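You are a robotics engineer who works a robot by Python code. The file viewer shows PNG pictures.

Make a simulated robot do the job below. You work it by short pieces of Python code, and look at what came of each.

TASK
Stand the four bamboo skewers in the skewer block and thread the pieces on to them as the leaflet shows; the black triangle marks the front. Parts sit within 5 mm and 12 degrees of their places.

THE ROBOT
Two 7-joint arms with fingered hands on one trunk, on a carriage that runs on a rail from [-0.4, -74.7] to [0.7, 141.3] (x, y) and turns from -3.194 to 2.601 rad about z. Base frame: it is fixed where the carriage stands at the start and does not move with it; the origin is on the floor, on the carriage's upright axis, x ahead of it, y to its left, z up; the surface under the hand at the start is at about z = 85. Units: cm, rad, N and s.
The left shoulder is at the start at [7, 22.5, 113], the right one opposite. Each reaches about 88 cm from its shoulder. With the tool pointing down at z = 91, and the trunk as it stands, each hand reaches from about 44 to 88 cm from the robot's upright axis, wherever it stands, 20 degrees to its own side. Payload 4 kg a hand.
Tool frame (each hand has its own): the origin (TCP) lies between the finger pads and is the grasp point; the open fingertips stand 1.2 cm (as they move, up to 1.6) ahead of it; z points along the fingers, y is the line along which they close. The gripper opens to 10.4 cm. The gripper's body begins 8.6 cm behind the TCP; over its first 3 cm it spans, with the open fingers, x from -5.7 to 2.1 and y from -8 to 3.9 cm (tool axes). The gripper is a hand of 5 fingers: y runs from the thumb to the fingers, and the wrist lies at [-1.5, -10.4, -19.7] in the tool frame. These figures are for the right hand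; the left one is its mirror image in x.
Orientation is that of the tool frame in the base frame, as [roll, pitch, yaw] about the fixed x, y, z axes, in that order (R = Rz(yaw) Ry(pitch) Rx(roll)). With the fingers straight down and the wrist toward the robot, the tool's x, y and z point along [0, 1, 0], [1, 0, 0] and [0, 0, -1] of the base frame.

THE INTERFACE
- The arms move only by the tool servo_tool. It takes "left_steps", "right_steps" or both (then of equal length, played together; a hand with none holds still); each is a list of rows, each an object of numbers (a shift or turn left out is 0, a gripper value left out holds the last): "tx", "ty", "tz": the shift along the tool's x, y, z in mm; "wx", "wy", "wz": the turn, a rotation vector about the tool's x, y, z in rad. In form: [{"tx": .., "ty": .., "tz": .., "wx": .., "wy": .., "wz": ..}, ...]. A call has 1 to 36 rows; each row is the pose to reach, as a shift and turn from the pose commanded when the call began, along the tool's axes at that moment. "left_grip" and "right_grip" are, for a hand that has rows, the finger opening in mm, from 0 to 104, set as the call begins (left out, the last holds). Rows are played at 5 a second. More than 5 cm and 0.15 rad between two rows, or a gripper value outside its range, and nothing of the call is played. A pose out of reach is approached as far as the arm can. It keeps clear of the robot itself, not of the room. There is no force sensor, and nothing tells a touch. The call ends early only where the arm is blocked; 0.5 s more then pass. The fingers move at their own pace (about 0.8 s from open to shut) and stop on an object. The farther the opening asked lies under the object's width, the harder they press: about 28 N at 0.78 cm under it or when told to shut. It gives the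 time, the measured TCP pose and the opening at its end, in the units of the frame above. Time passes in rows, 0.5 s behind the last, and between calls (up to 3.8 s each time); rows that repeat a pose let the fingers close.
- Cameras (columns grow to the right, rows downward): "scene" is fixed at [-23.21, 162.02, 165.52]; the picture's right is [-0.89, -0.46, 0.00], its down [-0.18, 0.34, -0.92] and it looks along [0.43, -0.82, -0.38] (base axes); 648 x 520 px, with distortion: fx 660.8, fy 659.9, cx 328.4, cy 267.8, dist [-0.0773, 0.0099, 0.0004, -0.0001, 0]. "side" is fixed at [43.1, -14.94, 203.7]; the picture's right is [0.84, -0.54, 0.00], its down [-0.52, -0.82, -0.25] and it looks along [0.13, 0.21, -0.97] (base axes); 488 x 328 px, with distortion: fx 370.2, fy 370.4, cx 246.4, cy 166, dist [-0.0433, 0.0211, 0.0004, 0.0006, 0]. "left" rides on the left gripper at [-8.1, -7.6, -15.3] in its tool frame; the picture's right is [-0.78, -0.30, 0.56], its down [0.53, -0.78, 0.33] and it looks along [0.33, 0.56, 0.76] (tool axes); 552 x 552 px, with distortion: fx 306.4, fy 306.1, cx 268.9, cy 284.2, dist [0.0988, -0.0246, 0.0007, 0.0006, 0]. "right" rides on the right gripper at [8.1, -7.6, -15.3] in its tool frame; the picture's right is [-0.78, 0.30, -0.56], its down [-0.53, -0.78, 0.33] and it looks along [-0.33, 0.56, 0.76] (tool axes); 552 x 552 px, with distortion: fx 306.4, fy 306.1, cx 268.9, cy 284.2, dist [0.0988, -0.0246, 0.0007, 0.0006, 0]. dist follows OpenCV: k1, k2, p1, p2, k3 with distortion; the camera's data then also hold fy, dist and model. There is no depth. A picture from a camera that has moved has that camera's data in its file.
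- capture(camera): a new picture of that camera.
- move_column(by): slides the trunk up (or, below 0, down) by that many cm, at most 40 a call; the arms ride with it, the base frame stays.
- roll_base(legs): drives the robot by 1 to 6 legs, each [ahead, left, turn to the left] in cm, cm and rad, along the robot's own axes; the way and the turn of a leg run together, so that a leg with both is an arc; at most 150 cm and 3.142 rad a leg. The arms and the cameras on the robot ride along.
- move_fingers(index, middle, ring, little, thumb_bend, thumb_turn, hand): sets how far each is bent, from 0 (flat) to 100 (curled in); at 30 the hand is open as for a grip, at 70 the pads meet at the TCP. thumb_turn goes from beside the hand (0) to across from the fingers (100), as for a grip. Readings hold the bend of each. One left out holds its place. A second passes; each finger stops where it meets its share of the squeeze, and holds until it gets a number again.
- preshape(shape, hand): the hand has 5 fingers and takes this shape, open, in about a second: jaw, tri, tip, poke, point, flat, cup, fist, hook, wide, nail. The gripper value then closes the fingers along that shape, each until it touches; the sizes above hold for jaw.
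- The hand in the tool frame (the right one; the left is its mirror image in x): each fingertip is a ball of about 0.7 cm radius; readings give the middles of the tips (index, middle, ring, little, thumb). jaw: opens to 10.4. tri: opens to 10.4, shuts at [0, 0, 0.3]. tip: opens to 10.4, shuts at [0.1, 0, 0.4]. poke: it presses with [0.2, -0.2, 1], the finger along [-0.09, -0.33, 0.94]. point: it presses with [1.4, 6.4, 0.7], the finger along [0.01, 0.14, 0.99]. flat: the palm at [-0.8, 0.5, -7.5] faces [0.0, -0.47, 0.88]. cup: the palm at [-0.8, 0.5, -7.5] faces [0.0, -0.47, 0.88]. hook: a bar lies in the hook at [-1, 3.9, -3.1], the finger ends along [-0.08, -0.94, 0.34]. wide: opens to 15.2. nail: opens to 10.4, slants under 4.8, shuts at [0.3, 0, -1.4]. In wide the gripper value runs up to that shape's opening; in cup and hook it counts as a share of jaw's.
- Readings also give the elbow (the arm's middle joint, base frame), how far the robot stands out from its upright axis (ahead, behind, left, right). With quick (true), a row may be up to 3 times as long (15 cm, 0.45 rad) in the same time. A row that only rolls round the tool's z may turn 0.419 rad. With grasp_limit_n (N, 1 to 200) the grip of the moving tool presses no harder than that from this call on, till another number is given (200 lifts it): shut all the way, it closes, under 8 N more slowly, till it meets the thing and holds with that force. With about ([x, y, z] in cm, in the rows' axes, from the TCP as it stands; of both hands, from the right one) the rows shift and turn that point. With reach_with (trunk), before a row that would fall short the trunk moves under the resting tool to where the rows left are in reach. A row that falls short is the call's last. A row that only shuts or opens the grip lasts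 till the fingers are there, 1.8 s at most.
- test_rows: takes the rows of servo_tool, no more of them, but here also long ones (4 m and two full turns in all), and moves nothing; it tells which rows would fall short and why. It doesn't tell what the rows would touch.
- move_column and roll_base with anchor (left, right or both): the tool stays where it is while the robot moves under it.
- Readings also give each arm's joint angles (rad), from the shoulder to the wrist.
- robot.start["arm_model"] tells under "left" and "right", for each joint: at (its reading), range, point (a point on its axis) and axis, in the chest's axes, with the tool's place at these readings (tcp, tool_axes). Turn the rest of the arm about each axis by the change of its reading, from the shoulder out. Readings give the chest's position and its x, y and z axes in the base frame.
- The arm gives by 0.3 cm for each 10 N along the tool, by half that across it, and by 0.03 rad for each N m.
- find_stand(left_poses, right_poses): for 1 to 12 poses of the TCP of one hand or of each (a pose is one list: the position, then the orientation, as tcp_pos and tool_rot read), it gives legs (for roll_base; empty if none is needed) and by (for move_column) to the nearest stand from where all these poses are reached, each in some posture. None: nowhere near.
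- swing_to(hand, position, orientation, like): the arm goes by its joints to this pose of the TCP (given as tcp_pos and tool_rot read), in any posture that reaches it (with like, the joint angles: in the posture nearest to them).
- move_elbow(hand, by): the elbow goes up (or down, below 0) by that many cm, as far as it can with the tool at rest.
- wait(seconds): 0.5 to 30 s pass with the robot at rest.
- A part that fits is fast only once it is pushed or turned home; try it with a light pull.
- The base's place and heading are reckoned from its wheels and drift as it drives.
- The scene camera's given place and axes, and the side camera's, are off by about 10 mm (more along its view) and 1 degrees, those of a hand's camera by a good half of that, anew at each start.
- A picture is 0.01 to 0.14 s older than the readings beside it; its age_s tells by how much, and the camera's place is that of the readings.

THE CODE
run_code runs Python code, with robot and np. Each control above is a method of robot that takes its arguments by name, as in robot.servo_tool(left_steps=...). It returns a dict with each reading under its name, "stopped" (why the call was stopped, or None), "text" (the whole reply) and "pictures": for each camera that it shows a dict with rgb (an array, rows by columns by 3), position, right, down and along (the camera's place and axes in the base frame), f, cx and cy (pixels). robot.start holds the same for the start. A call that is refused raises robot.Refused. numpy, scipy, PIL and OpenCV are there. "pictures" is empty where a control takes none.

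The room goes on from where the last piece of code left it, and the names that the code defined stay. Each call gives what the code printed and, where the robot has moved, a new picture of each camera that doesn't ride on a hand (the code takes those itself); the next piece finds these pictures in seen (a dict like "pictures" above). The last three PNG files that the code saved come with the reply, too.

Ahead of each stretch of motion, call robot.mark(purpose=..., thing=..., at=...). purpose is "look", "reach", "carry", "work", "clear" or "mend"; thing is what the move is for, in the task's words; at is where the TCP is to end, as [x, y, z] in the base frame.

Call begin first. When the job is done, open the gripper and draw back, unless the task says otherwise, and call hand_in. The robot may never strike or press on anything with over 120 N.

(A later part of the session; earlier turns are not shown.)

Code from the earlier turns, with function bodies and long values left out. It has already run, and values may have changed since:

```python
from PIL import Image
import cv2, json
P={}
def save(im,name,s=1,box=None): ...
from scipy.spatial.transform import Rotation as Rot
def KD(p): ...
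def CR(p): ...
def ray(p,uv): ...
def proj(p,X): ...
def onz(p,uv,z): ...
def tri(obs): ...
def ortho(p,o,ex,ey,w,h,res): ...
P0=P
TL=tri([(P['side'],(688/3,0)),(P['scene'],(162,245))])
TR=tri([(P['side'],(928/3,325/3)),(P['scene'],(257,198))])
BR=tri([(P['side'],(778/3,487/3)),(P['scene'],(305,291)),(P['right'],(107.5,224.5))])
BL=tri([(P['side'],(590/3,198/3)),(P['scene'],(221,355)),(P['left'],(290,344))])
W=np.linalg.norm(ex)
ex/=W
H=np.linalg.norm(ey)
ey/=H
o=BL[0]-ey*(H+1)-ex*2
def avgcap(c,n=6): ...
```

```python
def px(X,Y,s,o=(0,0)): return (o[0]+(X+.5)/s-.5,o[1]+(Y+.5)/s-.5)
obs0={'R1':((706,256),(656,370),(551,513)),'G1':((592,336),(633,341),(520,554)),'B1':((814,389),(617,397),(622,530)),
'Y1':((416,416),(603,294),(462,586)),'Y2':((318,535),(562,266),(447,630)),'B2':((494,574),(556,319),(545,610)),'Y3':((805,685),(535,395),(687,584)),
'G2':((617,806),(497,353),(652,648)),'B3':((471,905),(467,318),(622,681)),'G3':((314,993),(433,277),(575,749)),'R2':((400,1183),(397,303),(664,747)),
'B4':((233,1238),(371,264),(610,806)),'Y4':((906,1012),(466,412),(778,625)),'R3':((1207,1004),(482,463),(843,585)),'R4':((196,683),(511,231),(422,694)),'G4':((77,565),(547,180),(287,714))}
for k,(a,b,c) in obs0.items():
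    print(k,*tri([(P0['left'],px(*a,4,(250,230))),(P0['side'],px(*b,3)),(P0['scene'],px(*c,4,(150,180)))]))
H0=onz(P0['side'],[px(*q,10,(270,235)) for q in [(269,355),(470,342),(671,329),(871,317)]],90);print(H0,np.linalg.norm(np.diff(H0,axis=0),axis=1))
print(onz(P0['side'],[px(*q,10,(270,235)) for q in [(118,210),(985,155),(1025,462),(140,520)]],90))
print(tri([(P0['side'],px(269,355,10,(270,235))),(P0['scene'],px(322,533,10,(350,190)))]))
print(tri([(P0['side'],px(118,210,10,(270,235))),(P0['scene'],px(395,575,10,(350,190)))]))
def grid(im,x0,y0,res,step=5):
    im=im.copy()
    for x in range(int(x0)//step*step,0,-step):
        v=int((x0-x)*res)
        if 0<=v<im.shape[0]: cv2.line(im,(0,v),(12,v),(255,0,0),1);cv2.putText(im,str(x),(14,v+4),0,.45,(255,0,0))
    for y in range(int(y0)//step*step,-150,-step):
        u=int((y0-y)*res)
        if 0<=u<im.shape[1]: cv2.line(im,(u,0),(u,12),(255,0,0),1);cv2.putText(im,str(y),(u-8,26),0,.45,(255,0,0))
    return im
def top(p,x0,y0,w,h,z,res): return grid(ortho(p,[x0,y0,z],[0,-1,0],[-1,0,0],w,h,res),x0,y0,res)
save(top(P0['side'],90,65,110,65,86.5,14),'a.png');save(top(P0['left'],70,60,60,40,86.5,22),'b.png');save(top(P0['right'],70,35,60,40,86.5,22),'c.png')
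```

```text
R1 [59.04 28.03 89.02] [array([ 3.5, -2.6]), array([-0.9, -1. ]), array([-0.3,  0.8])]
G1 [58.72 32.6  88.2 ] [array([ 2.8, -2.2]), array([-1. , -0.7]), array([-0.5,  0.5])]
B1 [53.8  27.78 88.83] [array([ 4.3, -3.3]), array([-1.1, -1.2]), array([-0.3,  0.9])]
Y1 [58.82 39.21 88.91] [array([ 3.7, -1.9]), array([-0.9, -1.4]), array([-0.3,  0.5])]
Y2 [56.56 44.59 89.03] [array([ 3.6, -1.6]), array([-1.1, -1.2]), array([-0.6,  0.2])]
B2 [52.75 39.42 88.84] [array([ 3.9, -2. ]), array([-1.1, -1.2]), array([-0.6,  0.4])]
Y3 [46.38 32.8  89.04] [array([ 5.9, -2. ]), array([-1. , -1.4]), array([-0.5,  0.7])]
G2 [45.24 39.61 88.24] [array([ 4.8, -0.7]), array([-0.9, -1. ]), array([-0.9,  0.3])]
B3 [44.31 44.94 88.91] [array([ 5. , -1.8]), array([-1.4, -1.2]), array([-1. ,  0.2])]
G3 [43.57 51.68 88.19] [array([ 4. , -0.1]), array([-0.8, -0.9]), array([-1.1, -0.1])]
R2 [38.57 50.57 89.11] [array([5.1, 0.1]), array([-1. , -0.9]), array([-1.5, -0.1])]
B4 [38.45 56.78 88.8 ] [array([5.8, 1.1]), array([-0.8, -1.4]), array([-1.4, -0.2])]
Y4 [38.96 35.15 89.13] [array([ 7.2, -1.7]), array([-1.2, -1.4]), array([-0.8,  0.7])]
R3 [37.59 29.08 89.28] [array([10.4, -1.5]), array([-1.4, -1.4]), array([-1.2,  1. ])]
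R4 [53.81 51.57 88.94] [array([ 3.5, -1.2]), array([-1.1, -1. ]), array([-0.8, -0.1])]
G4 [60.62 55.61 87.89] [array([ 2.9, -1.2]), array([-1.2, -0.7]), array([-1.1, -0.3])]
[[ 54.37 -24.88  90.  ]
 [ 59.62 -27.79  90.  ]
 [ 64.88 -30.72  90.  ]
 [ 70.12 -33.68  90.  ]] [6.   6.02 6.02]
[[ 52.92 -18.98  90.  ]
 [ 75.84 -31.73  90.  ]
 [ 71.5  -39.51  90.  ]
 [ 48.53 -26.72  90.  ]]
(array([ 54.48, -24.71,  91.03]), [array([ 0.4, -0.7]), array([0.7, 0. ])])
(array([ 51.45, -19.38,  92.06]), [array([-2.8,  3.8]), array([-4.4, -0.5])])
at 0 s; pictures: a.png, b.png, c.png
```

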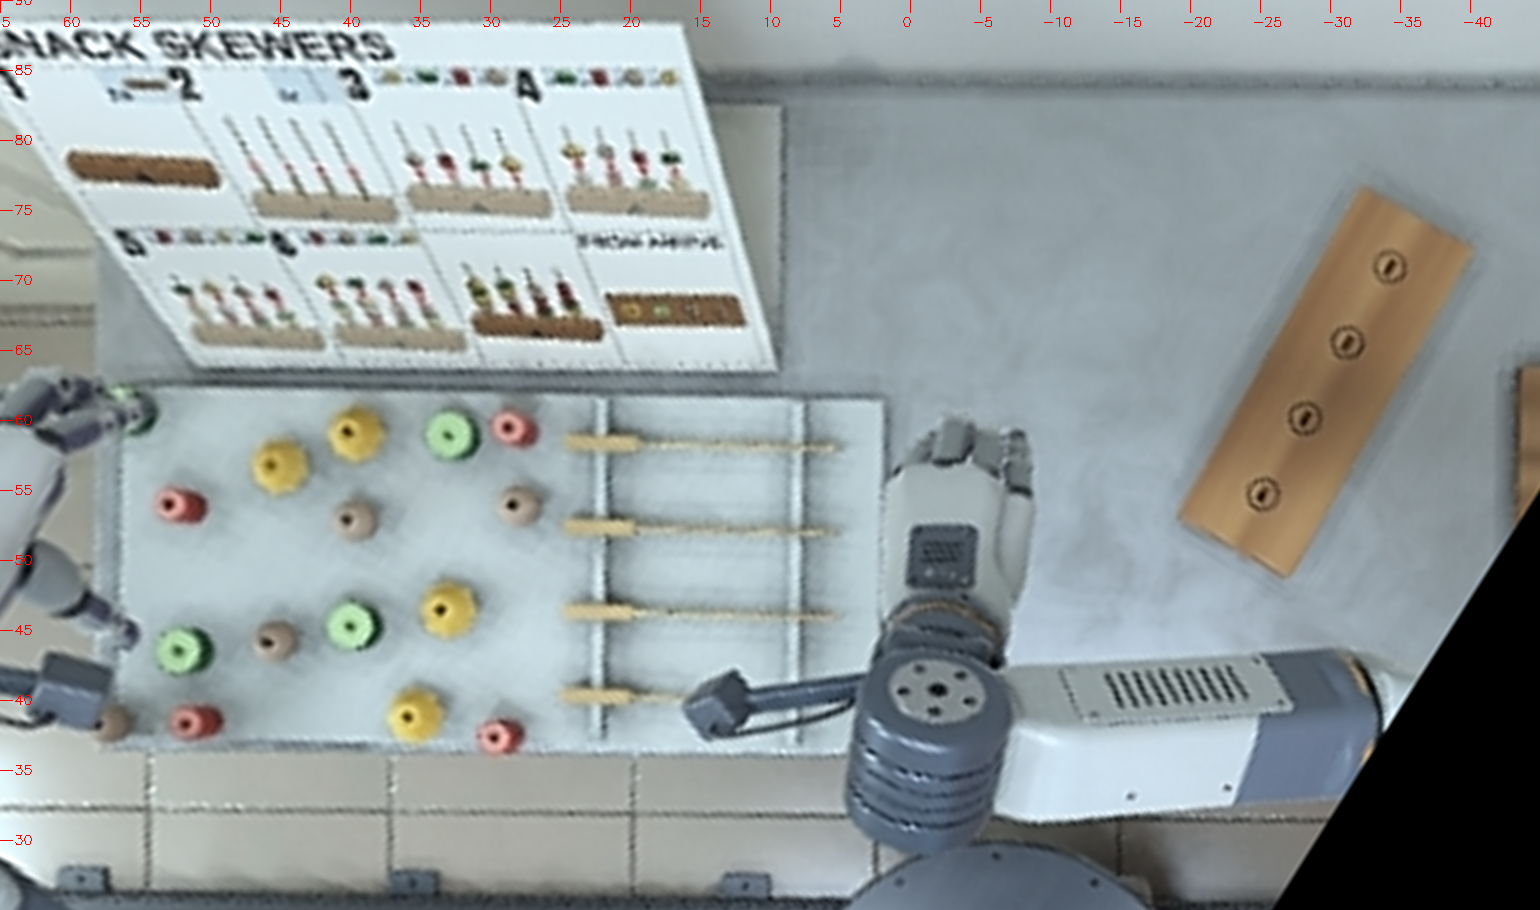

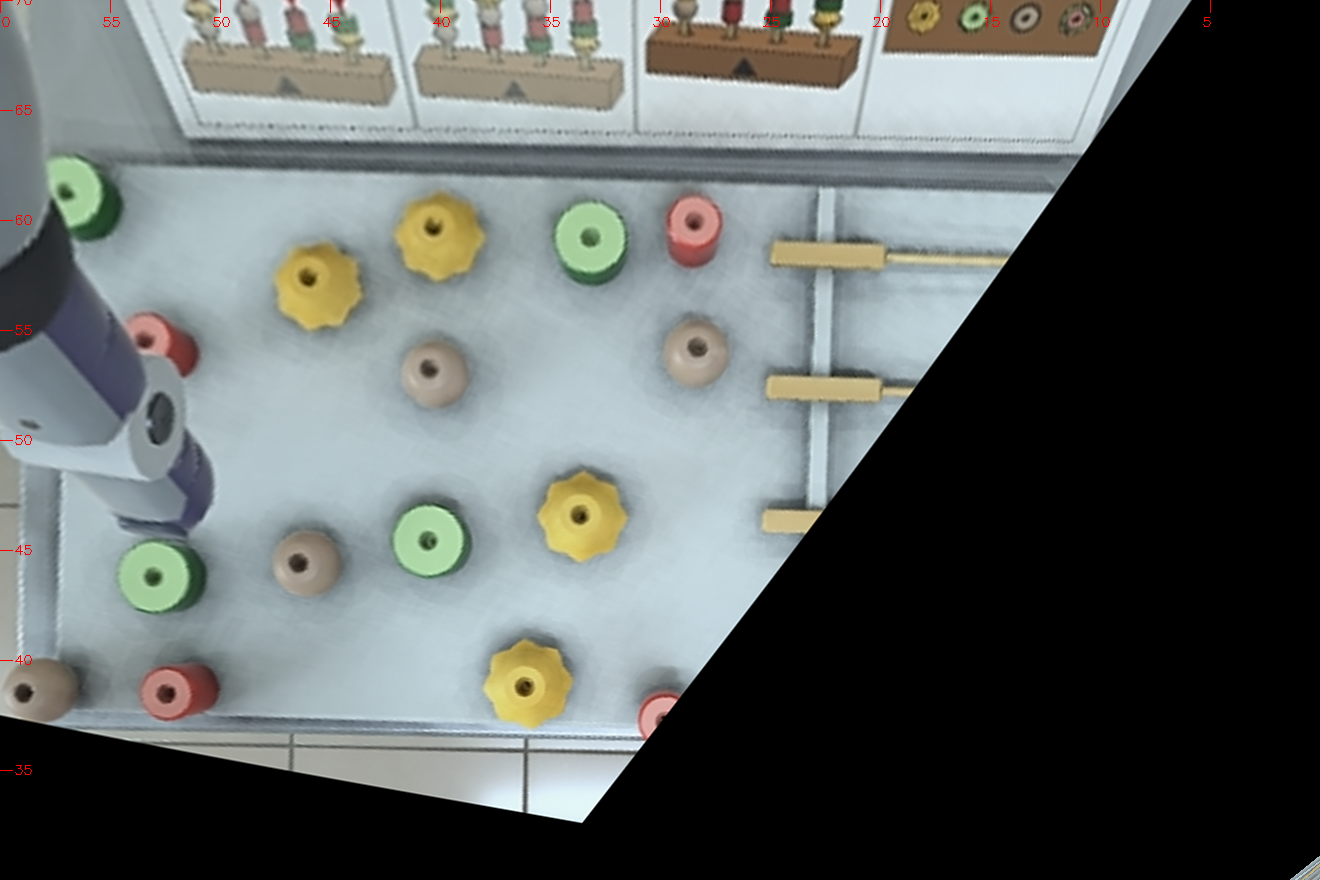

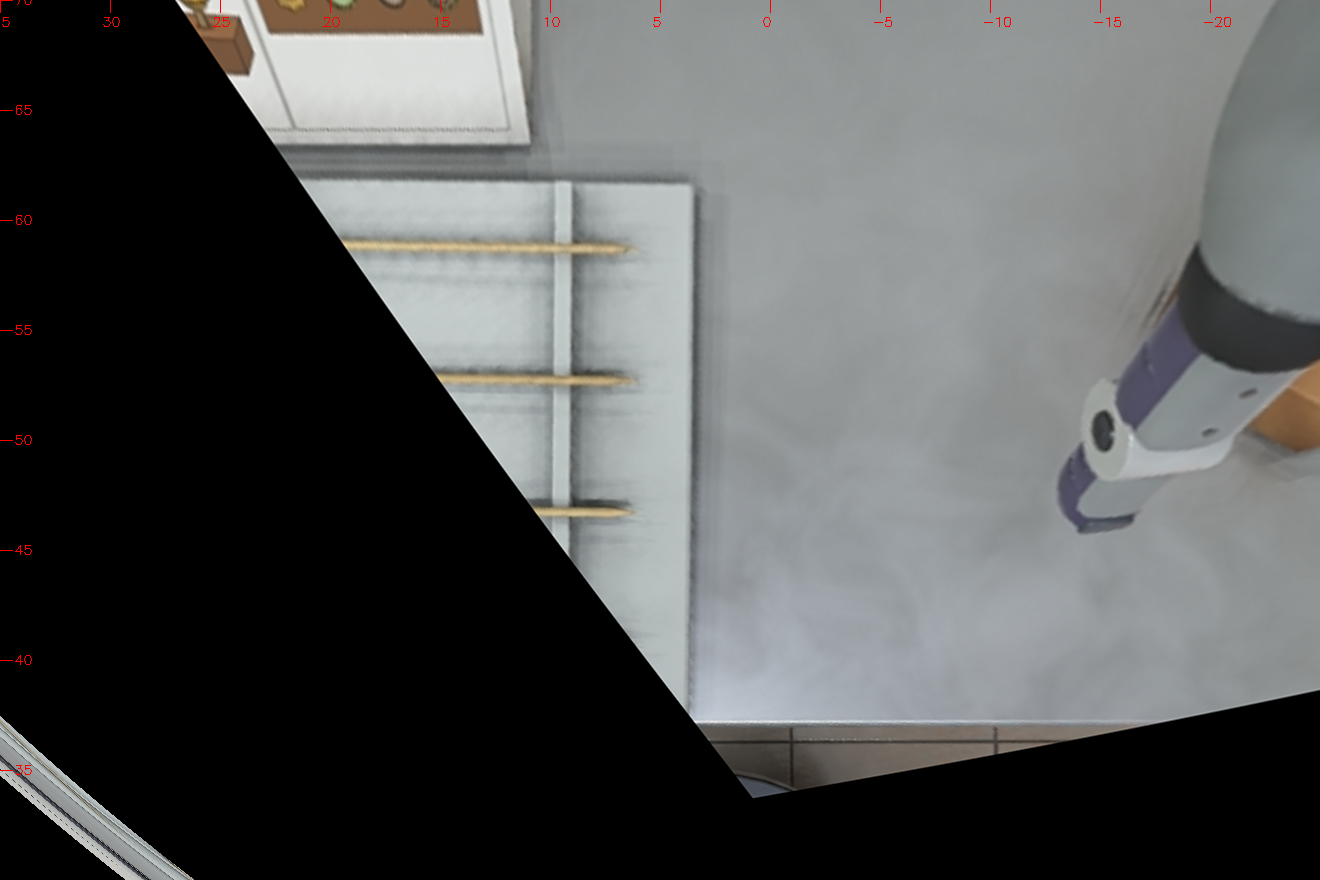

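```python
import time, os
print(os.cpu_count())
AM=robot.start['arm_model']
def rv(v): return cv2.Rodrigues(np.array(v,float))[0]
def lg(R): return Rot.from_matrix(R).as_rotvec()
def nrm(v): v=np.array(v,float);return v/np.linalg.norm(v)
class Arm:
    def __init__(s,m):
        s.q0=np.array(m['at']);s.lim=np.array(m['range']);s.p=np.array(m['point'],float);s.a=np.array([nrm(a) for a in m['axis']]);s.t=np.array(m['tcp'],float);s.R=Rot.from_matrix(np.array(m['tool_axes']).T).as_matrix()
    def fk(s,q):
        R=np.eye(3);t=np.zeros(3);ps=[];ax=[]
        for i in range(7):
            ps.append(R@s.p[i]+t);ax.append(R@s.a[i])
            Ri=rv(s.a[i]*(q[i]-s.q0[i]));t=t+R@(s.p[i]-Ri@s.p[i]);R=R@Ri
        return R@s.t+t,R@s.R,np.array(ps),np.array(ax)
    def ik(s,p,R,q,it=60,k=0.15):
        q=np.array(q,float);mid=s.lim.mean(1);half=(s.lim[:,1]-s.lim[:,0])/2
        for n in range(it):
            t,Rq,ps,ax=s.fk(q)
            e=np.r_[(p-t)/30,cv2.Rodrigues(R@Rq.T)[0].ravel()]
            J=np.r_[np.cross(ax,t-ps).T/30,ax.T]
            Ji=J.T@np.linalg.inv(J@J.T+1e-3*np.eye(6))
            g=-((q-mid)/half)**5/half
            dq=Ji@e+(np.eye(7)-Ji@J)@g*(k*3 if n<it-4 else 0)
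            dq*=min(1,0.4/(np.abs(dq).max()+1e-9))
            q=np.clip(q+dq,s.lim[:,0],s.lim[:,1])
        t,Rq,ps,ax=s.fk(q)
        err=np.linalg.norm(p-t)+30*np.linalg.norm(lg(R@Rq.T))
        return q,err,np.minimum(q-s.lim[:,0],s.lim[:,1]-q).min(),ps
ARM={h:Arm(AM[h]) for h in ['left','right']}
def Rz(a): return rv([0,0,a])
def Rtool(yaw,tilt):
    # yaw: heading of tool y ; tilt: about tool y so that tool x dips
    R0=np.array([[0,1,0],[1,0,0],[0,0,-1.]]).T
    return Rz(np.radians(yaw))@R0@rv([0,-np.radians(tilt),0])
print(Rtool(-29,90).T)
def chest(p,R,st):
    y,h,z=st;Rc=Rz(np.radians(h));return Rc.T@(np.array(p)-[0,y,z]),Rc.T@R
poses=[([40.4,14,86.7],Rtool(0,0)),([58.4,14,86.7],Rtool(0,0)),([54.4,-24.9,98],Rtool(-29,90)),([70.1,-33.7,98],Rtool(-29,90)),([70.1,-33.7,110],Rtool(-29,25)),([54.4,-24.9,110],Rtool(-29,25)),
([70.1,-33.7,94],Rtool(-29,25)),([59,28,87],Rtool(30,25)),([60.6,55.6,87],Rtool(40,25)),([38.4,56.8,87],Rtool(50,25)),([37.6,29,87],Rtool(20,25)),([45,20,105],Rtool(0,25))]
t0=time.time();res=[]
for h in [0,-20,-40,-60]:
  for y in [-30,-20,-10,0,10]:
    for z in [113,125,137]:
        q=ARM['left'].q0;ms=[]
        for p,R in poses:
            q1,e,m,ps=ARM['left'].ik(*chest(p,R,(y,h,z)),q,30)
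            ms.append(m if e<0.3 else -e)
            if e<0.3:q=q1
        res.append((min(ms),y,h,z,np.array(ms)))
res.sort(key=lambda r:-r[0])
for r in res[:14]: print(r[1:4],r[4])
print(time.time()-t0)
```

```text
2
[[ 0.    0.   -1.  ]
 [ 0.87 -0.48  0.  ]
 [-0.48 -0.87 -0.  ]]
(-10, -20, 125) [0.03 0.51 0.83 0.09 0.67 0.59 0.67 0.62 0.6  0.43 0.35 0.17]
(-20, -20, 113) [-1.07  0.48  0.67  0.75  0.72  0.54  1.    0.59 -0.42  0.26  0.03  0.29]
(-20, 0, 113) [ 0.1   0.68  0.66 -3.93  0.28  0.79  0.38  0.9  -1.75  0.74  0.46  0.54]
(0, -20, 125) [ 0.01  0.5   0.63 -5.54  0.35  0.82  0.24  0.52  0.86  0.22  0.07 -2.87]
(-10, -20, 137) [ 0.37  0.79  0.8  -7.66 -7.63  0.63  0.53  0.47  0.16  0.   -5.57 -6.43]
(-10, 0, 113) [-0.47  0.61  0.54 -4.88 -5.55  0.6  -8.22  0.68  0.99  0.6   0.17  0.32]
(-20, -20, 125) [ 0.17  0.62  0.62  0.61  0.83  0.44  0.93  0.75 -8.29  0.09  0.3   0.19]
(-20, 0, 125) [ 0.27  0.82  0.61 -6.38  0.36  0.76  0.31  1.06 -8.94 -1.53  0.63  0.28]
(-20, -20, 137) [ 0.48  0.9   0.8  -5.13 -8.39  0.49  0.86  0.68 -9.89  0.25 -7.43 -1.92]
(-10, 0, 125) [ 0.18  0.75  0.46 -9.94 -8.69  0.62 -9.92  0.84  0.76  0.8   0.36  0.28]
(0, -20, 137) [  0.35   0.77   0.46 -11.32   0.31   0.83  -6.07   0.65   0.78  -1.37   0.1    0.1 ]
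(-30, 0, 113) [  0.3    0.85   0.83   0.3    0.55   0.73   0.63   1.18 -12.38   0.37   0.58   0.79]
(10, -20, 125) [  0.11   0.57   0.44 -13.9   -8.58   0.54 -11.93   0.45   0.62   0.25  -1.13  -9.88]
(-20, -40, 113) [-15.23   0.26  -9.1    0.49   0.67   0.31   0.86   0.34  -9.54   0.15   0.16   0.05]
12.455863952636719
at 0 s; pictures: none, as the robot has not moved
```

```python
from scipy.optimize import brentq, least_squares
def rotv(a,th):
    a=np.asarray(a,float);th=np.asarray(th,float)
    return Rot.from_rotvec(th[...,None]*a).as_matrix()
def sub1(a,u,v):
    u=u-(u@a)[...,None]*a;v=v-(v@a)[...,None]*a
    return np.arctan2(np.cross(u,v)@a,(u*v).sum(-1))
def dec3(a1,a2,a3,M,sg):
    v=M@a3;c12=a1@a2;d=c12**2-1
    al=(c12*(a2@a3)-v@a1)/d;be=(c12*(v@a1)-a2@a3)/d;n=np.cross(a1,a2)
    g=np.sqrt(np.maximum(0,(1-al**2-be**2-2*al*be*c12)/(n@n)))*sg
    z=al[:,None]*a1+be[:,None]*a2+g[:,None]*n
    t2=sub1(a2,np.tile(a3,(len(z),1)),z);t1=sub1(a1,z,v)
    M3=np.transpose(rotv(a1,t1)@rotv(a2,t2),(0,2,1))@M
    w=nrm(np.cross(a3,a2));t3=sub1(a3,np.tile(w,(len(z),1)),M3@w)
    return np.c_[t1,t2,t3]
def wrap(x): return (x+np.pi)%(2*np.pi)-np.pi
def allik(A,p,R,n=48):
    S=A.p[1];W0=A.p[5];D=R@A.R.T;W=p+D@(W0-A.t);d=np.linalg.norm(W-S)
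    if not hasattr(A,'tab'):
        qq=np.linspace(0.2,A.lim[3,1],300);ww=(rotv(A.a[3],qq-A.q0[3])@(W0-A.p[3]))+A.p[3];A.tab=(qq[::-1],np.linalg.norm(ww-S,axis=1)[::-1])
    if d>A.tab[1][-1] or d<A.tab[1][0]: return None
    q4=np.interp(d,A.tab[1],A.tab[0]);R4=rv(A.a[3]*(q4-A.q0[3]));w1=nrm(R4@(W0-A.p[3])+A.p[3]-S);w2=nrm(W-S)
    Rr=rv(nrm(np.cross(w1,w2))*np.arccos(np.clip(w1@w2,-1,1)))
    Ms=rotv(w2,np.linspace(-np.pi,np.pi,n,endpoint=False))@Rr
    E=Ms@(A.p[3]-S)+S;Mw=np.transpose(Ms@R4,(0,2,1))@D
    out=[]
    for s1 in (1,-1):
        qs=wrap(dec3(*A.a[:3],Ms,s1)+A.q0[:3])
        for s2 in (1,-1):
            qw=wrap(dec3(*A.a[4:],Mw,s2)+A.q0[4:])
            q=np.c_[qs,np.full(n,q4),qw];m=np.minimum(q-A.lim[:,0],A.lim[:,1]-q).min(1)
            out.append(np.c_[q,m,E])
    return np.concatenate(out)
def best(p,R,st,h='left',sg=-1):
    o=allik(ARM[h],*chest(p,R,st))
    if o is None: return -1,None
    o=o[(o[:,5]*sg>0)&(o[:,10]+st[2]>100)]
    if len(o)==0: return -1,None
    b=o[o[:,7].argmax()];return b[7],b
res=[]
for h in [0,-10,-20,-30,-40,-50]:
  for y in [-30,-25,-20,-15,-10,-5,0,5]:
    for z in [113,119,125,131,137]:
        ms=[best(p,R,(y,h,z))[0] for p,R in poses]
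        res.append((min(ms),y,h,z,np.array(ms)))
res.sort(key=lambda r:-r[0])
for r in res[:16]: print(r[1:4],r[4])
for p,R in poses: print(p,best(p,R,res[0][1:4])[1])
```

```text
(-10, -40, 131) [0.17 0.53 0.74 0.71 1.03 0.31 1.21 0.67 0.36 0.69 0.28 0.26]
(-10, -30, 131) [0.16 0.56 0.77 0.29 1.05 0.44 0.96 0.73 0.6  0.77 0.41 0.21]
(-5, -50, 131) [0.13 0.46 0.83 0.81 0.98 0.27 1.16 0.7  0.63 0.63 0.43 0.19]
(-5, -40, 131) [0.11 0.48 0.79 0.56 1.12 0.4  1.1  0.6  0.84 0.61 0.39 0.12]
(-15, -20, 125) [0.09 0.56 0.54 0.48 0.9  0.5  0.85 0.71 0.46 0.81 0.49 0.3 ]
(-15, -30, 125) [0.08 0.5  0.61 0.75 1.08 0.36 1.14 0.62 0.27 0.64 0.55 0.32]
(-10, -50, 125) [0.06 0.4  0.69 0.65 0.88 0.2  0.96 0.68 0.32 0.6  0.14 0.3 ]
(0, -50, 131) [0.08 0.42 0.91 0.69 1.11 0.37 1.19 0.55 0.71 0.67 0.41 0.05]
(-10, -40, 125) [0.01 0.4  0.7  0.6  1.03 0.31 1.11 0.61 0.67 0.62 0.48 0.22]
(-10, -30, 125) [0.   0.44 0.69 0.72 1.05 0.44 1.01 0.54 0.82 0.73 0.4  0.17]
(-30, 0, 113) [ 0.3   0.85  0.37  0.3   0.61  0.76  0.67  1.21 -1.    0.37  0.6   0.79]
(-30, 0, 119) [ 0.36  0.9   0.35 -1.    0.65  0.7   0.65  1.19 -1.   -1.    0.58  0.81]
(-30, 0, 125) [ 0.45  0.99  0.54 -1.    0.67  0.67  0.61  1.08 -1.   -1.    0.79  0.79]
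(-30, 0, 131) [ 0.58  1.11  0.71 -1.    0.66  0.68  0.55  0.91 -1.   -1.    0.83  0.79]
(-30, 0, 137) [ 0.73  1.21  0.65 -1.    0.64  0.71  0.4   0.66 -1.   -1.    0.94  0.84]
(-25, 0, 113) [ 0.19  0.76  0.39 -1.    0.48  0.79  0.54  1.04 -1.    0.89  0.57  0.68]
[40.4, 14, 86.7] [  0.84  -0.17   2.35   2.34   0.17  -1.71  -1.72   0.17  31.11  18.19 -23.67]
[58.4, 14, 86.7] [ -0.45   0.26   0.78   1.98   0.42  -1.15   0.15   0.53  -5.91  32.72 -29.81]
[54.4, -24.9, 98] [ -0.11   0.47   0.07   1.57   2.12  -0.8   -0.11   0.74   5.59  38.01 -30.29]
[70.1, -33.7, 98] [  0.56   0.33   0.12   0.74   1.91  -1.07  -0.24   0.71  25.8   33.9  -26.01]
[70.1, -33.7, 110] [ 1.17  0.9  -1.07  1.48  1.15 -0.97  0.88  1.03 28.1  48.02 -7.96]
[54.4, -24.9, 110] [  0.34   0.5    0.02   2.2    0.69  -1.69   0.73   0.31  18.93  38.84 -27.4 ]
[70.1, -33.7, 94] [  1.01   0.83  -1.27   1.3    1.09  -0.61   0.89   1.21  27.97  46.3  -12.39]
[59, 28, 87] [-0.43  1.8  -1.2   1.7  -0.88 -0.77 -2.33  0.67 10.09 56.06  4.93]
[60.6, 55.6, 87] [ -0.34   1.27  -1.93   0.39  -1.36  -0.86  -1.02   0.36   2.43  54.46 -10.83]
[38.4, 56.8, 87] [ 2.08  1.82  1.87  1.06 -1.05 -1.14 -1.55  0.69 -1.6  54.99 -5.49]
[37.6, 29, 87] [ 0.19  1.64 -2.28  1.89 -1.16 -1.34 -2.47  0.28  5.57 56.52  0.54]
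[45, 20, 105] [ 2.7   0.84  1.51  2.26 -1.49 -1.24 -2.34  0.26 15.91 49.05 19.38]
at 0 s; pictures: none, as the robot has not moved
```

```python
from scipy.spatial.transform import Slerp
def interp(a,b,n):
    w=lg(b[1]@a[1].T)
    return [(np.array(a[0])+(np.array(b[0])-np.array(a[0]))*t,rv(w*t)@a[1]) for t in np.arange(1,n+1)/n]
def dp(path,st,h='left',verbose=False):
    prev=None;hist=[]
    for p,R in path:
        o=allik(ARM[h],*chest(p,R,st),n=36)
        if o is None: return -1
        o=o[(o[:,7]>0)&(o[:,5]<0.3)&(o[:,10]+st[2]>98)&(o[:,9]>15)]
        if len(o)==0: return -0.5
        if prev is None: val=o[:,7];bp=None
        else:
            ok=np.abs(o[:,None,:7]-prev[0][None,:,:7]).max(2)<0.5
            M=np.where(ok,prev[1][None],-0.3);bp=M.argmax(1);val=np.minimum(o[:,7],M.max(1))
        prev=(o,val);hist.append((o,bp))
    if verbose:
        i=val.argmax()
        for (o,bp),(p,R) in zip(hist[::-1],path[::-1]):
            print(np.array(p),o[i],'elbow',Rz(np.radians(st[1]))@o[i,8:]+[0,st[0],st[2]]);i=bp[i] if bp is not None else 0
    return val.max()
def skpath(x,H):
    a=([x,14,86.7],Rtool(0,0));a2=([x,14,92],Rtool(0,0));b=([H[0],H[1],103],Rtool(-29,90));b2=([H[0],H[1],98],Rtool(-29,90))
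    return [a,a2]+interp(a2,b,8)+[b2]
def pcpath(xy,yaw,H):
    a=([*xy,87],Rtool(yaw,30));a2=([*xy,95],Rtool(yaw,30));b=([H[0],H[1],110],Rtool(-29,30));b2=([H[0],H[1],93],Rtool(-29,30))
    return [a,a2]+interp(a2,b,10)+interp(b,b2,3)
t0=time.time();res=[]
for h in [0,-10,-20,-30,-40]:
  for y in [-30,-25,-20,-15,-10,-5]:
    for z in [119,125,131]:
        st=(y,h,z)
        ms=[dp(skpath(x,H0[i]),st) for x,i in [(40.4,3),(58.4,0)]]
        res.append((min(ms),st,ms))
res.sort(key=lambda r:-r[0])
for r in res[:8]: print(r[1],np.array(r[2]))
print(time.time()-t0)
res2=[]
for h in [0,-10,-20,-30,-40]:
  for y in [-20,-15,-10,-5,0]:
    for z in [113,119,125,131]:
        st=(y,h,z)
        ms=[dp(pcpath(xy,yaw,H0[i]),st) for xy,yaw,i in [((60.6,55.6),45,3),((38.5,56.8),45,0),((37.6,29),20,3),((59,28),20,0)]]
        res2.append((min(ms),st,ms))
res2.sort(key=lambda r:-r[0])
for r in res2[:10]: print(r[1],np.array(r[2]))
print(time.time()-t0)
```

```text
(-30, -30, 131) [0.45 0.67]
(-30, -40, 131) [0.37 0.57]
(-30, -40, 125) [0.37 0.46]
(-30, -30, 125) [0.36 0.56]
(-30, -20, 125) [0.32 0.61]
(-25, -30, 131) [0.32 0.67]
(-25, -40, 131) [0.3  0.57]
(-25, -40, 125) [0.27 0.52]
10.078195333480835
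(-15, -10, 125) [0.51 0.19 0.2  0.45]
(-15, -10, 119) [0.58 0.18 0.16 0.44]
(-15, -10, 113) [0.55 0.21 0.15 0.46]
(-10, -10, 125) [0.33 0.13 0.12 0.44]
(-15, -20, 125) [0.51 0.11 0.15 0.34]
(-15, -20, 119) [0.65 0.11 0.11 0.33]
(-10, -20, 131) [0.64 0.1  0.15 0.37]
(-5, -20, 131) [0.42 0.06 0.09 0.37]
(-15, -30, 125) [0.36 0.05 0.12 0.24]
(-15, -30, 119) [0.56 0.05 0.08 0.24]
41.98767638206482
at 0 s; pictures: none, as the robot has not moved
```

```python
def pcpath(xy,yaw,H):
    a=([*xy,87],Rtool(yaw,30));a2=([*xy,95],Rtool(yaw,30));m=([61,10,105],Rtool(-10,30));b=([H[0],H[1],110],Rtool(-29,30));b2=([H[0],H[1],93],Rtool(-29,30))
    return [a,a2]+interp(a2,m,6)+interp(m,b,5)+interp(b,b2,3)
def skpath(x,H):
    a=([x,14,86.7],Rtool(0,0));a2=([x,14,91],Rtool(0,0));m=([58,-8,101],Rtool(-15,45));b=([H[0],H[1],103],Rtool(-29,90));b2=([H[0],H[1],98],Rtool(-29,90))
    return [a,a2]+interp(a2,m,5)+interp(m,b,5)+[b2]
res2=[]
for h in [-10,-15,-20,-25,-30]:
  for y in [-24,-21,-18,-15,-12]:
    for z in [119,125,131]:
        st=(y,h,z)
        ms=[dp(pcpath(xy,yaw,H0[i]),st) for xy,yaw,i in [((60.6,55.6),45,3),((38.5,56.8),45,0),((37.6,29),20,3),((59,28),20,0)]]+[dp(skpath(x,H0[i]),st) for x,i in [(40.4,3),(58.4,0)]]
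        res2.append((min(ms),st,ms))
res2.sort(key=lambda r:-r[0])
for r in res2[:10]: print(r[1],np.array(r[2]))
st=res2[0][1]
dp(pcpath((37.6,29),20,H0[3]),st,verbose=True);print();dp(skpath(40.4,H0[3]),st,verbose=True)
```

```text
(-12, -30, 131) [0.4  0.35 0.39 0.35 0.07 0.46]
(-18, -10, 119) [0.4  0.58 0.27 0.58 0.   0.13]
(-24, -10, 119) [-1.    0.56  0.31  0.57  0.12  0.18]
(-24, -10, 125) [-1.    0.4   0.58  0.56 -1.    0.62]
(-24, -10, 131) [-1.   -1.    0.62  0.57 -1.    0.76]
(-21, -10, 119) [-1.    0.58  0.29  0.58  0.06  0.16]
(-21, -10, 125) [-1.    0.56  0.55  0.56 -1.    0.62]
(-21, -10, 131) [-1.    0.47  0.64  0.58 -1.    0.72]
(-18, -10, 125) [-1.    0.57  0.46  0.57 -1.    0.6 ]
(-18, -10, 131) [-1.    0.59  0.55  0.59 -1.    0.68]
[ 70.12 -33.68  93.  ] [  0.66   0.01   0.14   1.1    0.46  -1.14  -0.01   0.41  29.38  23.2  -25.66] elbow [ 37.04  -6.6  105.34]
[ 70.12 -33.68  98.67] [  0.69   0.04   0.09   1.22   0.47  -1.26   0.1    0.44  30.26  24.13 -24.82] elbow [ 38.27  -6.24 106.18]
[ 70.12 -33.68 104.33] [  0.76   0.07   0.05   1.29   0.48  -1.38   0.19   0.47  31.69  25.07 -23.31] elbow [ 39.98  -6.14 107.69]
[ 70.12 -33.68 110.  ] [  0.85  -0.     0.15   1.33   0.37  -1.52   0.17   0.4   33.76  22.67 -21.06] elbow [ 40.58  -9.25 109.94]
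[ 68.3  -24.94 109.  ] [  0.66   0.19   0.12   1.6    0.55  -1.59   0.29   0.42  29.08  29.12 -25.07] elbow [ 39.74  -1.33 105.93]
[ 66.47 -16.21 108.  ] [  0.48   0.37   0.19   1.79   0.72  -1.6    0.36   0.41  23.26  35.22 -27.09] elbow [ 37.75   6.87 103.91]
[ 64.65  -7.47 107.  ] [  0.27   0.52   0.35   1.91   0.87  -1.56   0.38   0.44  16.52  40.   -27.62] elbow [ 34.31  14.39 103.38]
[ 62.82   1.26 106.  ] [  0.03   0.62   0.57   1.95   1.03  -1.51   0.34   0.5    9.48  43.07 -27.03] elbow [ 29.75  20.56 103.97]
[ 61.  10. 105.] [ -0.09   0.57   0.84   1.92   1.09  -1.58   0.18   0.43   5.92  42.19 -27.77] elbow [ 26.22  21.58 103.23]
[ 57.1   13.17 103.33] [ -0.2    0.47   0.98   2.01   1.09  -1.58   0.16   0.42   2.07  39.25 -29.24] elbow [ 21.42  20.96 101.76]
[ 53.2   16.33 101.67] [ -0.29   0.35   1.12   2.08   1.09  -1.59   0.11   0.42  -1.09  35.8  -30.29] elbow [ 16.95  19.55 100.71]
[ 49.3  19.5 100. ] [ -0.34   0.23   1.25   2.11   1.1   -1.59   0.04   0.4   -3.4   32.16 -30.96] elbow [ 13.13  17.55 100.04]
[45.4  22.67 98.33] [ -0.37   0.13   1.38   2.11   1.11  -1.6   -0.04   0.4   -4.84  28.72 -31.32] elbow [10.17 15.29 99.68]
[41.5  25.83 96.67] [ -0.38   0.04   1.51   2.09   1.13  -1.6   -0.13   0.41  -5.58  25.87 -31.47] elbow [ 8.1  13.19 99.53]
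[37.6 29.  95. ] [ -0.68  -0.01   1.43   2.04   1.31  -1.31  -0.12   0.39 -14.06  24.15 -26.72] elbow [ -0.1   15.94 104.28]
[37.6 29.  87. ] [ -0.77  -0.     1.21   1.86   1.37  -1.03  -0.27   0.39 -16.04  24.23 -25.02] elbow [ -1.78  17.   105.98]

[ 70.12 -33.68  98.  ] [  1.17   0.08   2.48   0.44  -0.54  -1.41  -0.72   0.09  37.55  26.29 -14.57] elbow [ 45.66  -8.01 116.43]
[ 70.12 -33.68 103.  ] [ 1.34 -0.04  2.37  0.76 -0.46 -1.55 -0.71  0.2  39.76 22.49 -9.3 ] elbow [ 45.68 -12.41 121.7 ]
[ 67.7  -28.54 102.6 ] [ 1.51 -0.07  2.46  1.16 -0.65 -1.63 -0.93  0.11 40.85 21.52 -3.57] elbow [ 46.14 -13.79 127.43]
[ 65.27 -23.41 102.2 ] [ 1.6  -0.1   2.42  1.44 -0.71 -1.68 -1.09  0.15 40.99 20.5  -0.58] elbow [ 45.75 -14.75 130.42]
[ 62.85 -18.27 101.8 ] [ 1.66 -0.1   2.38  1.66 -0.77 -1.68 -1.26  0.18 40.94 20.32  1.72] elbow [ 45.62 -14.88 132.72]
[ 60.42 -13.14 101.4 ] [ 1.81  0.01  2.47  1.85 -0.92 -1.56 -1.53  0.09 40.4  24.13  6.47] elbow [ 47.05 -11.3  137.47]
[ 58.  -8. 101.] [ 1.86  0.05  2.43  2.01 -0.93 -1.52 -1.71  0.13 39.9  25.49  8.26] elbow [ 47.3   -9.88 139.26]
[54.48 -3.6  99.  ] [ 1.87  0.08  2.43  2.15 -0.9  -1.46 -1.9   0.14 39.73 26.67  8.43] elbow [ 47.74  -8.77 139.43]
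[50.96  0.8  97.  ] [ 1.85  0.14  2.43  2.27 -0.82 -1.43 -2.11  0.14 39.62 28.46  7.75] elbow [ 48.54  -7.17 138.75]
[47.44  5.2  95.  ] [ 1.8   0.21  2.45  2.36 -0.7  -1.42 -2.32  0.12 39.46 30.88  6.02] elbow [ 49.61  -4.98 137.02]
[43.92  9.6  93.  ] [ 1.61  0.18  2.45  2.42 -0.51 -1.55 -2.38  0.1  40.26 29.83 -0.11] elbow [ 49.78  -6.29 130.89]
[40.4 14.  91. ] [ 1.4   0.14  2.48  2.44 -0.27 -1.66 -2.38  0.07 39.7  28.62 -7.31] elbow [ 48.69  -7.06 123.69]
[40.4 14.  86.7] [  1.09  -0.14   2.38   2.32  -0.02  -1.65  -2.01   0.18  36.37  19.18 -16.91] elbow [ 41.09 -13.58 114.09]
at 0 s; pictures: none, as the robot has not moved
```

```python
def band(p,R,st,h='left'):
    o=allik(ARM[h],*chest(p,R,st),n=72)
    if o is None: return None
    o=o[(o[:,7]>0.05)&(o[:,5]<0.3)&(o[:,9]>18)&(np.abs(o[:,2])<1.5)&(o[:,4]>-0.5)]
    if not len(o): return 'none'
    return (len(o),round(o[:,7].max(),2),int(o[:,10].min()),int(o[:,10].max()))
keys=[([40.4,14,86.7],Rtool(0,0)),([40.4,14,92],Rtool(0,0)),([58.4,14,86.7],Rtool(0,0)),([58,-8,101],Rtool(-15,45)),([54.4,-24.9,103],Rtool(-29,90)),([54.4,-24.9,98],Rtool(-29,90)),([70.1,-33.7,98],Rtool(-29,90))]
for st in [(-30,-25,128),(-30,-15,122),(-35,-15,122),(-35,-25,122),(-35,-25,128),(-40,-15,122),(-40,-25,125),(-35,-10,116),(-40,0,116)]:
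    print(st,[band(p,R,st) for p,R in keys])
```

```text
(-30, -25, 128) [(16, np.float64(0.48), -33, -15), (15, np.float64(0.38), -33, -15), (34, np.float64(0.84), -31, 7), (20, np.float64(0.72), -30, -6), (20, np.float64(0.78), -32, -18), (20, np.float64(0.76), -33, -20), (28, np.float64(0.69), -24, -19)]
(-30, -15, 122) [(23, np.float64(0.35), -33, 12), (20, np.float64(0.28), -32, 18), (46, np.float64(0.8), -30, 13), (24, np.float64(0.72), -28, 5), (21, np.float64(0.84), -31, -15), (21, np.float64(0.82), -32, -18), (30, np.float64(0.67), -21, -14)]
(-35, -15, 122) [(24, np.float64(0.49), -33, 14), (18, np.float64(0.42), -31, 18), (44, np.float64(0.9), -29, 12), (23, np.float64(0.82), -27, 4), (19, np.float64(0.74), -31, -16), (19, np.float64(0.75), -31, -18), (30, np.float64(0.66), -21, -15)]
(-35, -25, 122) [(12, np.float64(0.52), -31, -15), (10, np.float64(0.45), -29, -15), (32, np.float64(0.75), -29, 12), (16, np.float64(0.72), -27, -6), (19, np.float64(0.73), -31, -14), (19, np.float64(0.7), -32, -16), (26, np.float64(0.73), -25, -17)]
(-35, -25, 128) [(14, np.float64(0.6), -32, -15), (12, np.float64(0.53), -31, -15), (31, np.float64(0.84), -30, 6), (19, np.float64(0.73), -29, -7), (19, np.float64(0.7), -32, -17), (19, np.float64(0.68), -32, -19), (28, np.float64(0.66), -24, -18)]
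(-40, -15, 122) [(21, np.float64(0.62), -31, 13), (19, np.float64(0.54), -30, 18), (43, np.float64(0.91), -27, 10), (21, np.float64(0.84), -25, 3), (19, np.float64(0.66), -30, -14), (19, np.float64(0.66), -30, -16), (30, np.float64(0.61), -20, -15)]
(-40, -25, 125) [(11, np.float64(0.59), -30, -15), (9, np.float64(0.54), -27, -15), (29, np.float64(0.82), -28, 7), (16, np.float64(0.66), -27, -8), (17, np.float64(0.63), -31, -15), (17, np.float64(0.6), -31, -18), (26, np.float64(0.62), -24, -17)]
(-35, -10, 116) [(24, np.float64(0.42), -31, 19), (22, np.float64(0.38), -28, 23), (47, np.float64(0.89), -27, 16), (21, np.float64(0.84), -24, 6), (20, np.float64(0.79), -29, -12), (20, np.float64(0.76), -30, -15), (30, np.float64(0.71), -19, -12)]
(-40, 0, 116) [(32, np.float64(0.6), -30, 18), (28, np.float64(0.56), -27, 22), (42, np.float64(1.13), -24, 13), (20, np.float64(0.84), -21, 5), (20, np.float64(0.69), -27, -12), (19, np.float64(0.69), -28, -15), None]
at 0 s; pictures: none, as the robot has not moved
```

```python
S={}
def upd(r):
    global S
    S=r
    if r.get('stopped'): print('STOPPED',r['stopped'])
    return r
def pose(h='left',r=None):
    r=r or S
    return np.array(r[h+'_tcp_pos'],float),Rot.from_euler('xyz',r[h+'_tool_rot']).as_matrix()
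def arcleg(d,w):
    V=np.array([[np.sin(w)/w,-(1-np.cos(w))/w],[(1-np.cos(w))/w,np.sin(w)/w]]) if abs(w)>1e-6 else np.eye(2)
    v=np.linalg.solve(V,d);return [float(v[0]),float(v[1]),float(w)]
robot.mark(purpose='reach',thing='bamboo skewer',at=[58.4,14,87])
upd(robot.move_column(by=10))
upd(robot.roll_base(legs=[arcleg([-0.2,-37],-0.262)]))
print(S['text'])
print({k:v for k,v in S.items() if k not in('text','pictures')})
P1={c:avgcap(c,4) for c in ['left','right','side','scene']}
save(P1['left'],'l.png',2);save(P1['right'],'r.png',2);save(P1['scene'],'s.png',5,(270,190,450,330))
```

```text
time_s: 4.4
left_tcp_pos: [58.59, -14.02, 128.35]
left_tool_rot: [-3.141, 0.0, 1.303]
left_opening: 10.37
left_shape: jaw
left_bend: [30.0, 30.0, 30.0, 30.0, 30.0, 97.0]
left_fingertips: [[-0.56, 5.82, 0.31], [1.07, 5.92, 0.39], [2.83, 6.0, 0.03], [4.29, 5.7, -1.91], [0.05, -5.92, 0.14]]
left_joint angles: [1.393, 1.007, -0.44, 1.775, 1.218, -2.009, 0.45]
left_elbow: [38.21, 4.3, 121.36]
right_tcp_pos: [46.59, -54.39, 119.99]
right_tool_rot: [3.141, 0.003, 1.301]
right_opening: 10.36
right_shape: jaw
right_bend: [30.0, 30.0, 30.0, 30.0, 30.0, 97.0]
right_fingertips: [[0.64, 5.83, 0.24], [-1.12, 5.93, 0.39], [-2.8, 5.81, 0.01], [-4.25, 5.72, -1.92], [-0.07, -5.89, 0.28]]
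right_joint angles: [1.662, 0.417, -1.131, 1.965, -1.986, 1.918, -1.782]
right_elbow: [27.73, -81.43, 126.89]
trunk travel left (down, up): [-72.5, 21.5]
robot x, y, heading: [0.0, -37.77, -0.27]
stands out: [57.9, 64.5, 197.3, 60.3]
chest position: [-0.02, -37.47, 122.98]
chest axes: [[0.9642, -0.2652, -0.0001], [0.2652, 0.9642, -0.0015], [0.0005, 0.0014, 1.0]]
{'stopped': None, 'time_s': 4.4, 'left_tcp_pos': [58.59, -14.02, 128.35], 'left_tool_rot': [-3.141, 0.0, 1.303], 'left_opening': 10.37, 'left_shape': 'jaw', 'left_bend': [30.0, 30.0, 30.0, 30.0, 30.0, 97.0], 'left_fingertips': [[-0.56, 5.82, 0.31], [1.07, 5.92, 0.39], [2.83, 6.0, 0.03], [4.29, 5.7, -1.91], [0.05, -5.92, 0.14]], 'left_joint angles': [1.393, 1.007, -0.44, 1.775, 1.218, -2.009, 0.45], 'left_elbow': [38.21, 4.3, 121.36], 'right_tcp_pos': [46.59, -54.39, 119.99], 'right_tool_rot': [3.141, 0.003, 1.301], 'right_opening': 10.36, 'right_shape': 'jaw', 'right_bend': [30.0, 30.0, 30.0, 30.0, 30.0, 97.0], 'right_fingertips': [[0.64, 5.83, 0.24], [-1.12, 5.93, 0.39], [-2.8, 5.81, 0.01], [-4.25, 5.72, -1.92], [-0.07, -5.89, 0.28]], 'right_joint angles': [1.662, 0.417, -1.131, 1.965, -1.986, 1.918, -1.782], 'right_elbow': [27.73, -81.43, 126.89], 'trunk travel left (down, up)': [-72.5, 21.5], 'robot x, y, heading': [0.0, -37.77, -0.27], 'stands out': [57.9, 64.5, 197.3, 60.3], 'chest position': [-0.02, -37.47, 122.98], 'chest axes': [[0.9642, -0.2652, -0.0001], [0.2652, 0.9642, -0.0015], [0.0005, 0.0014, 1.0]]}
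at 4 s; pictures: scene, side, l.png, r.png, s.png
```

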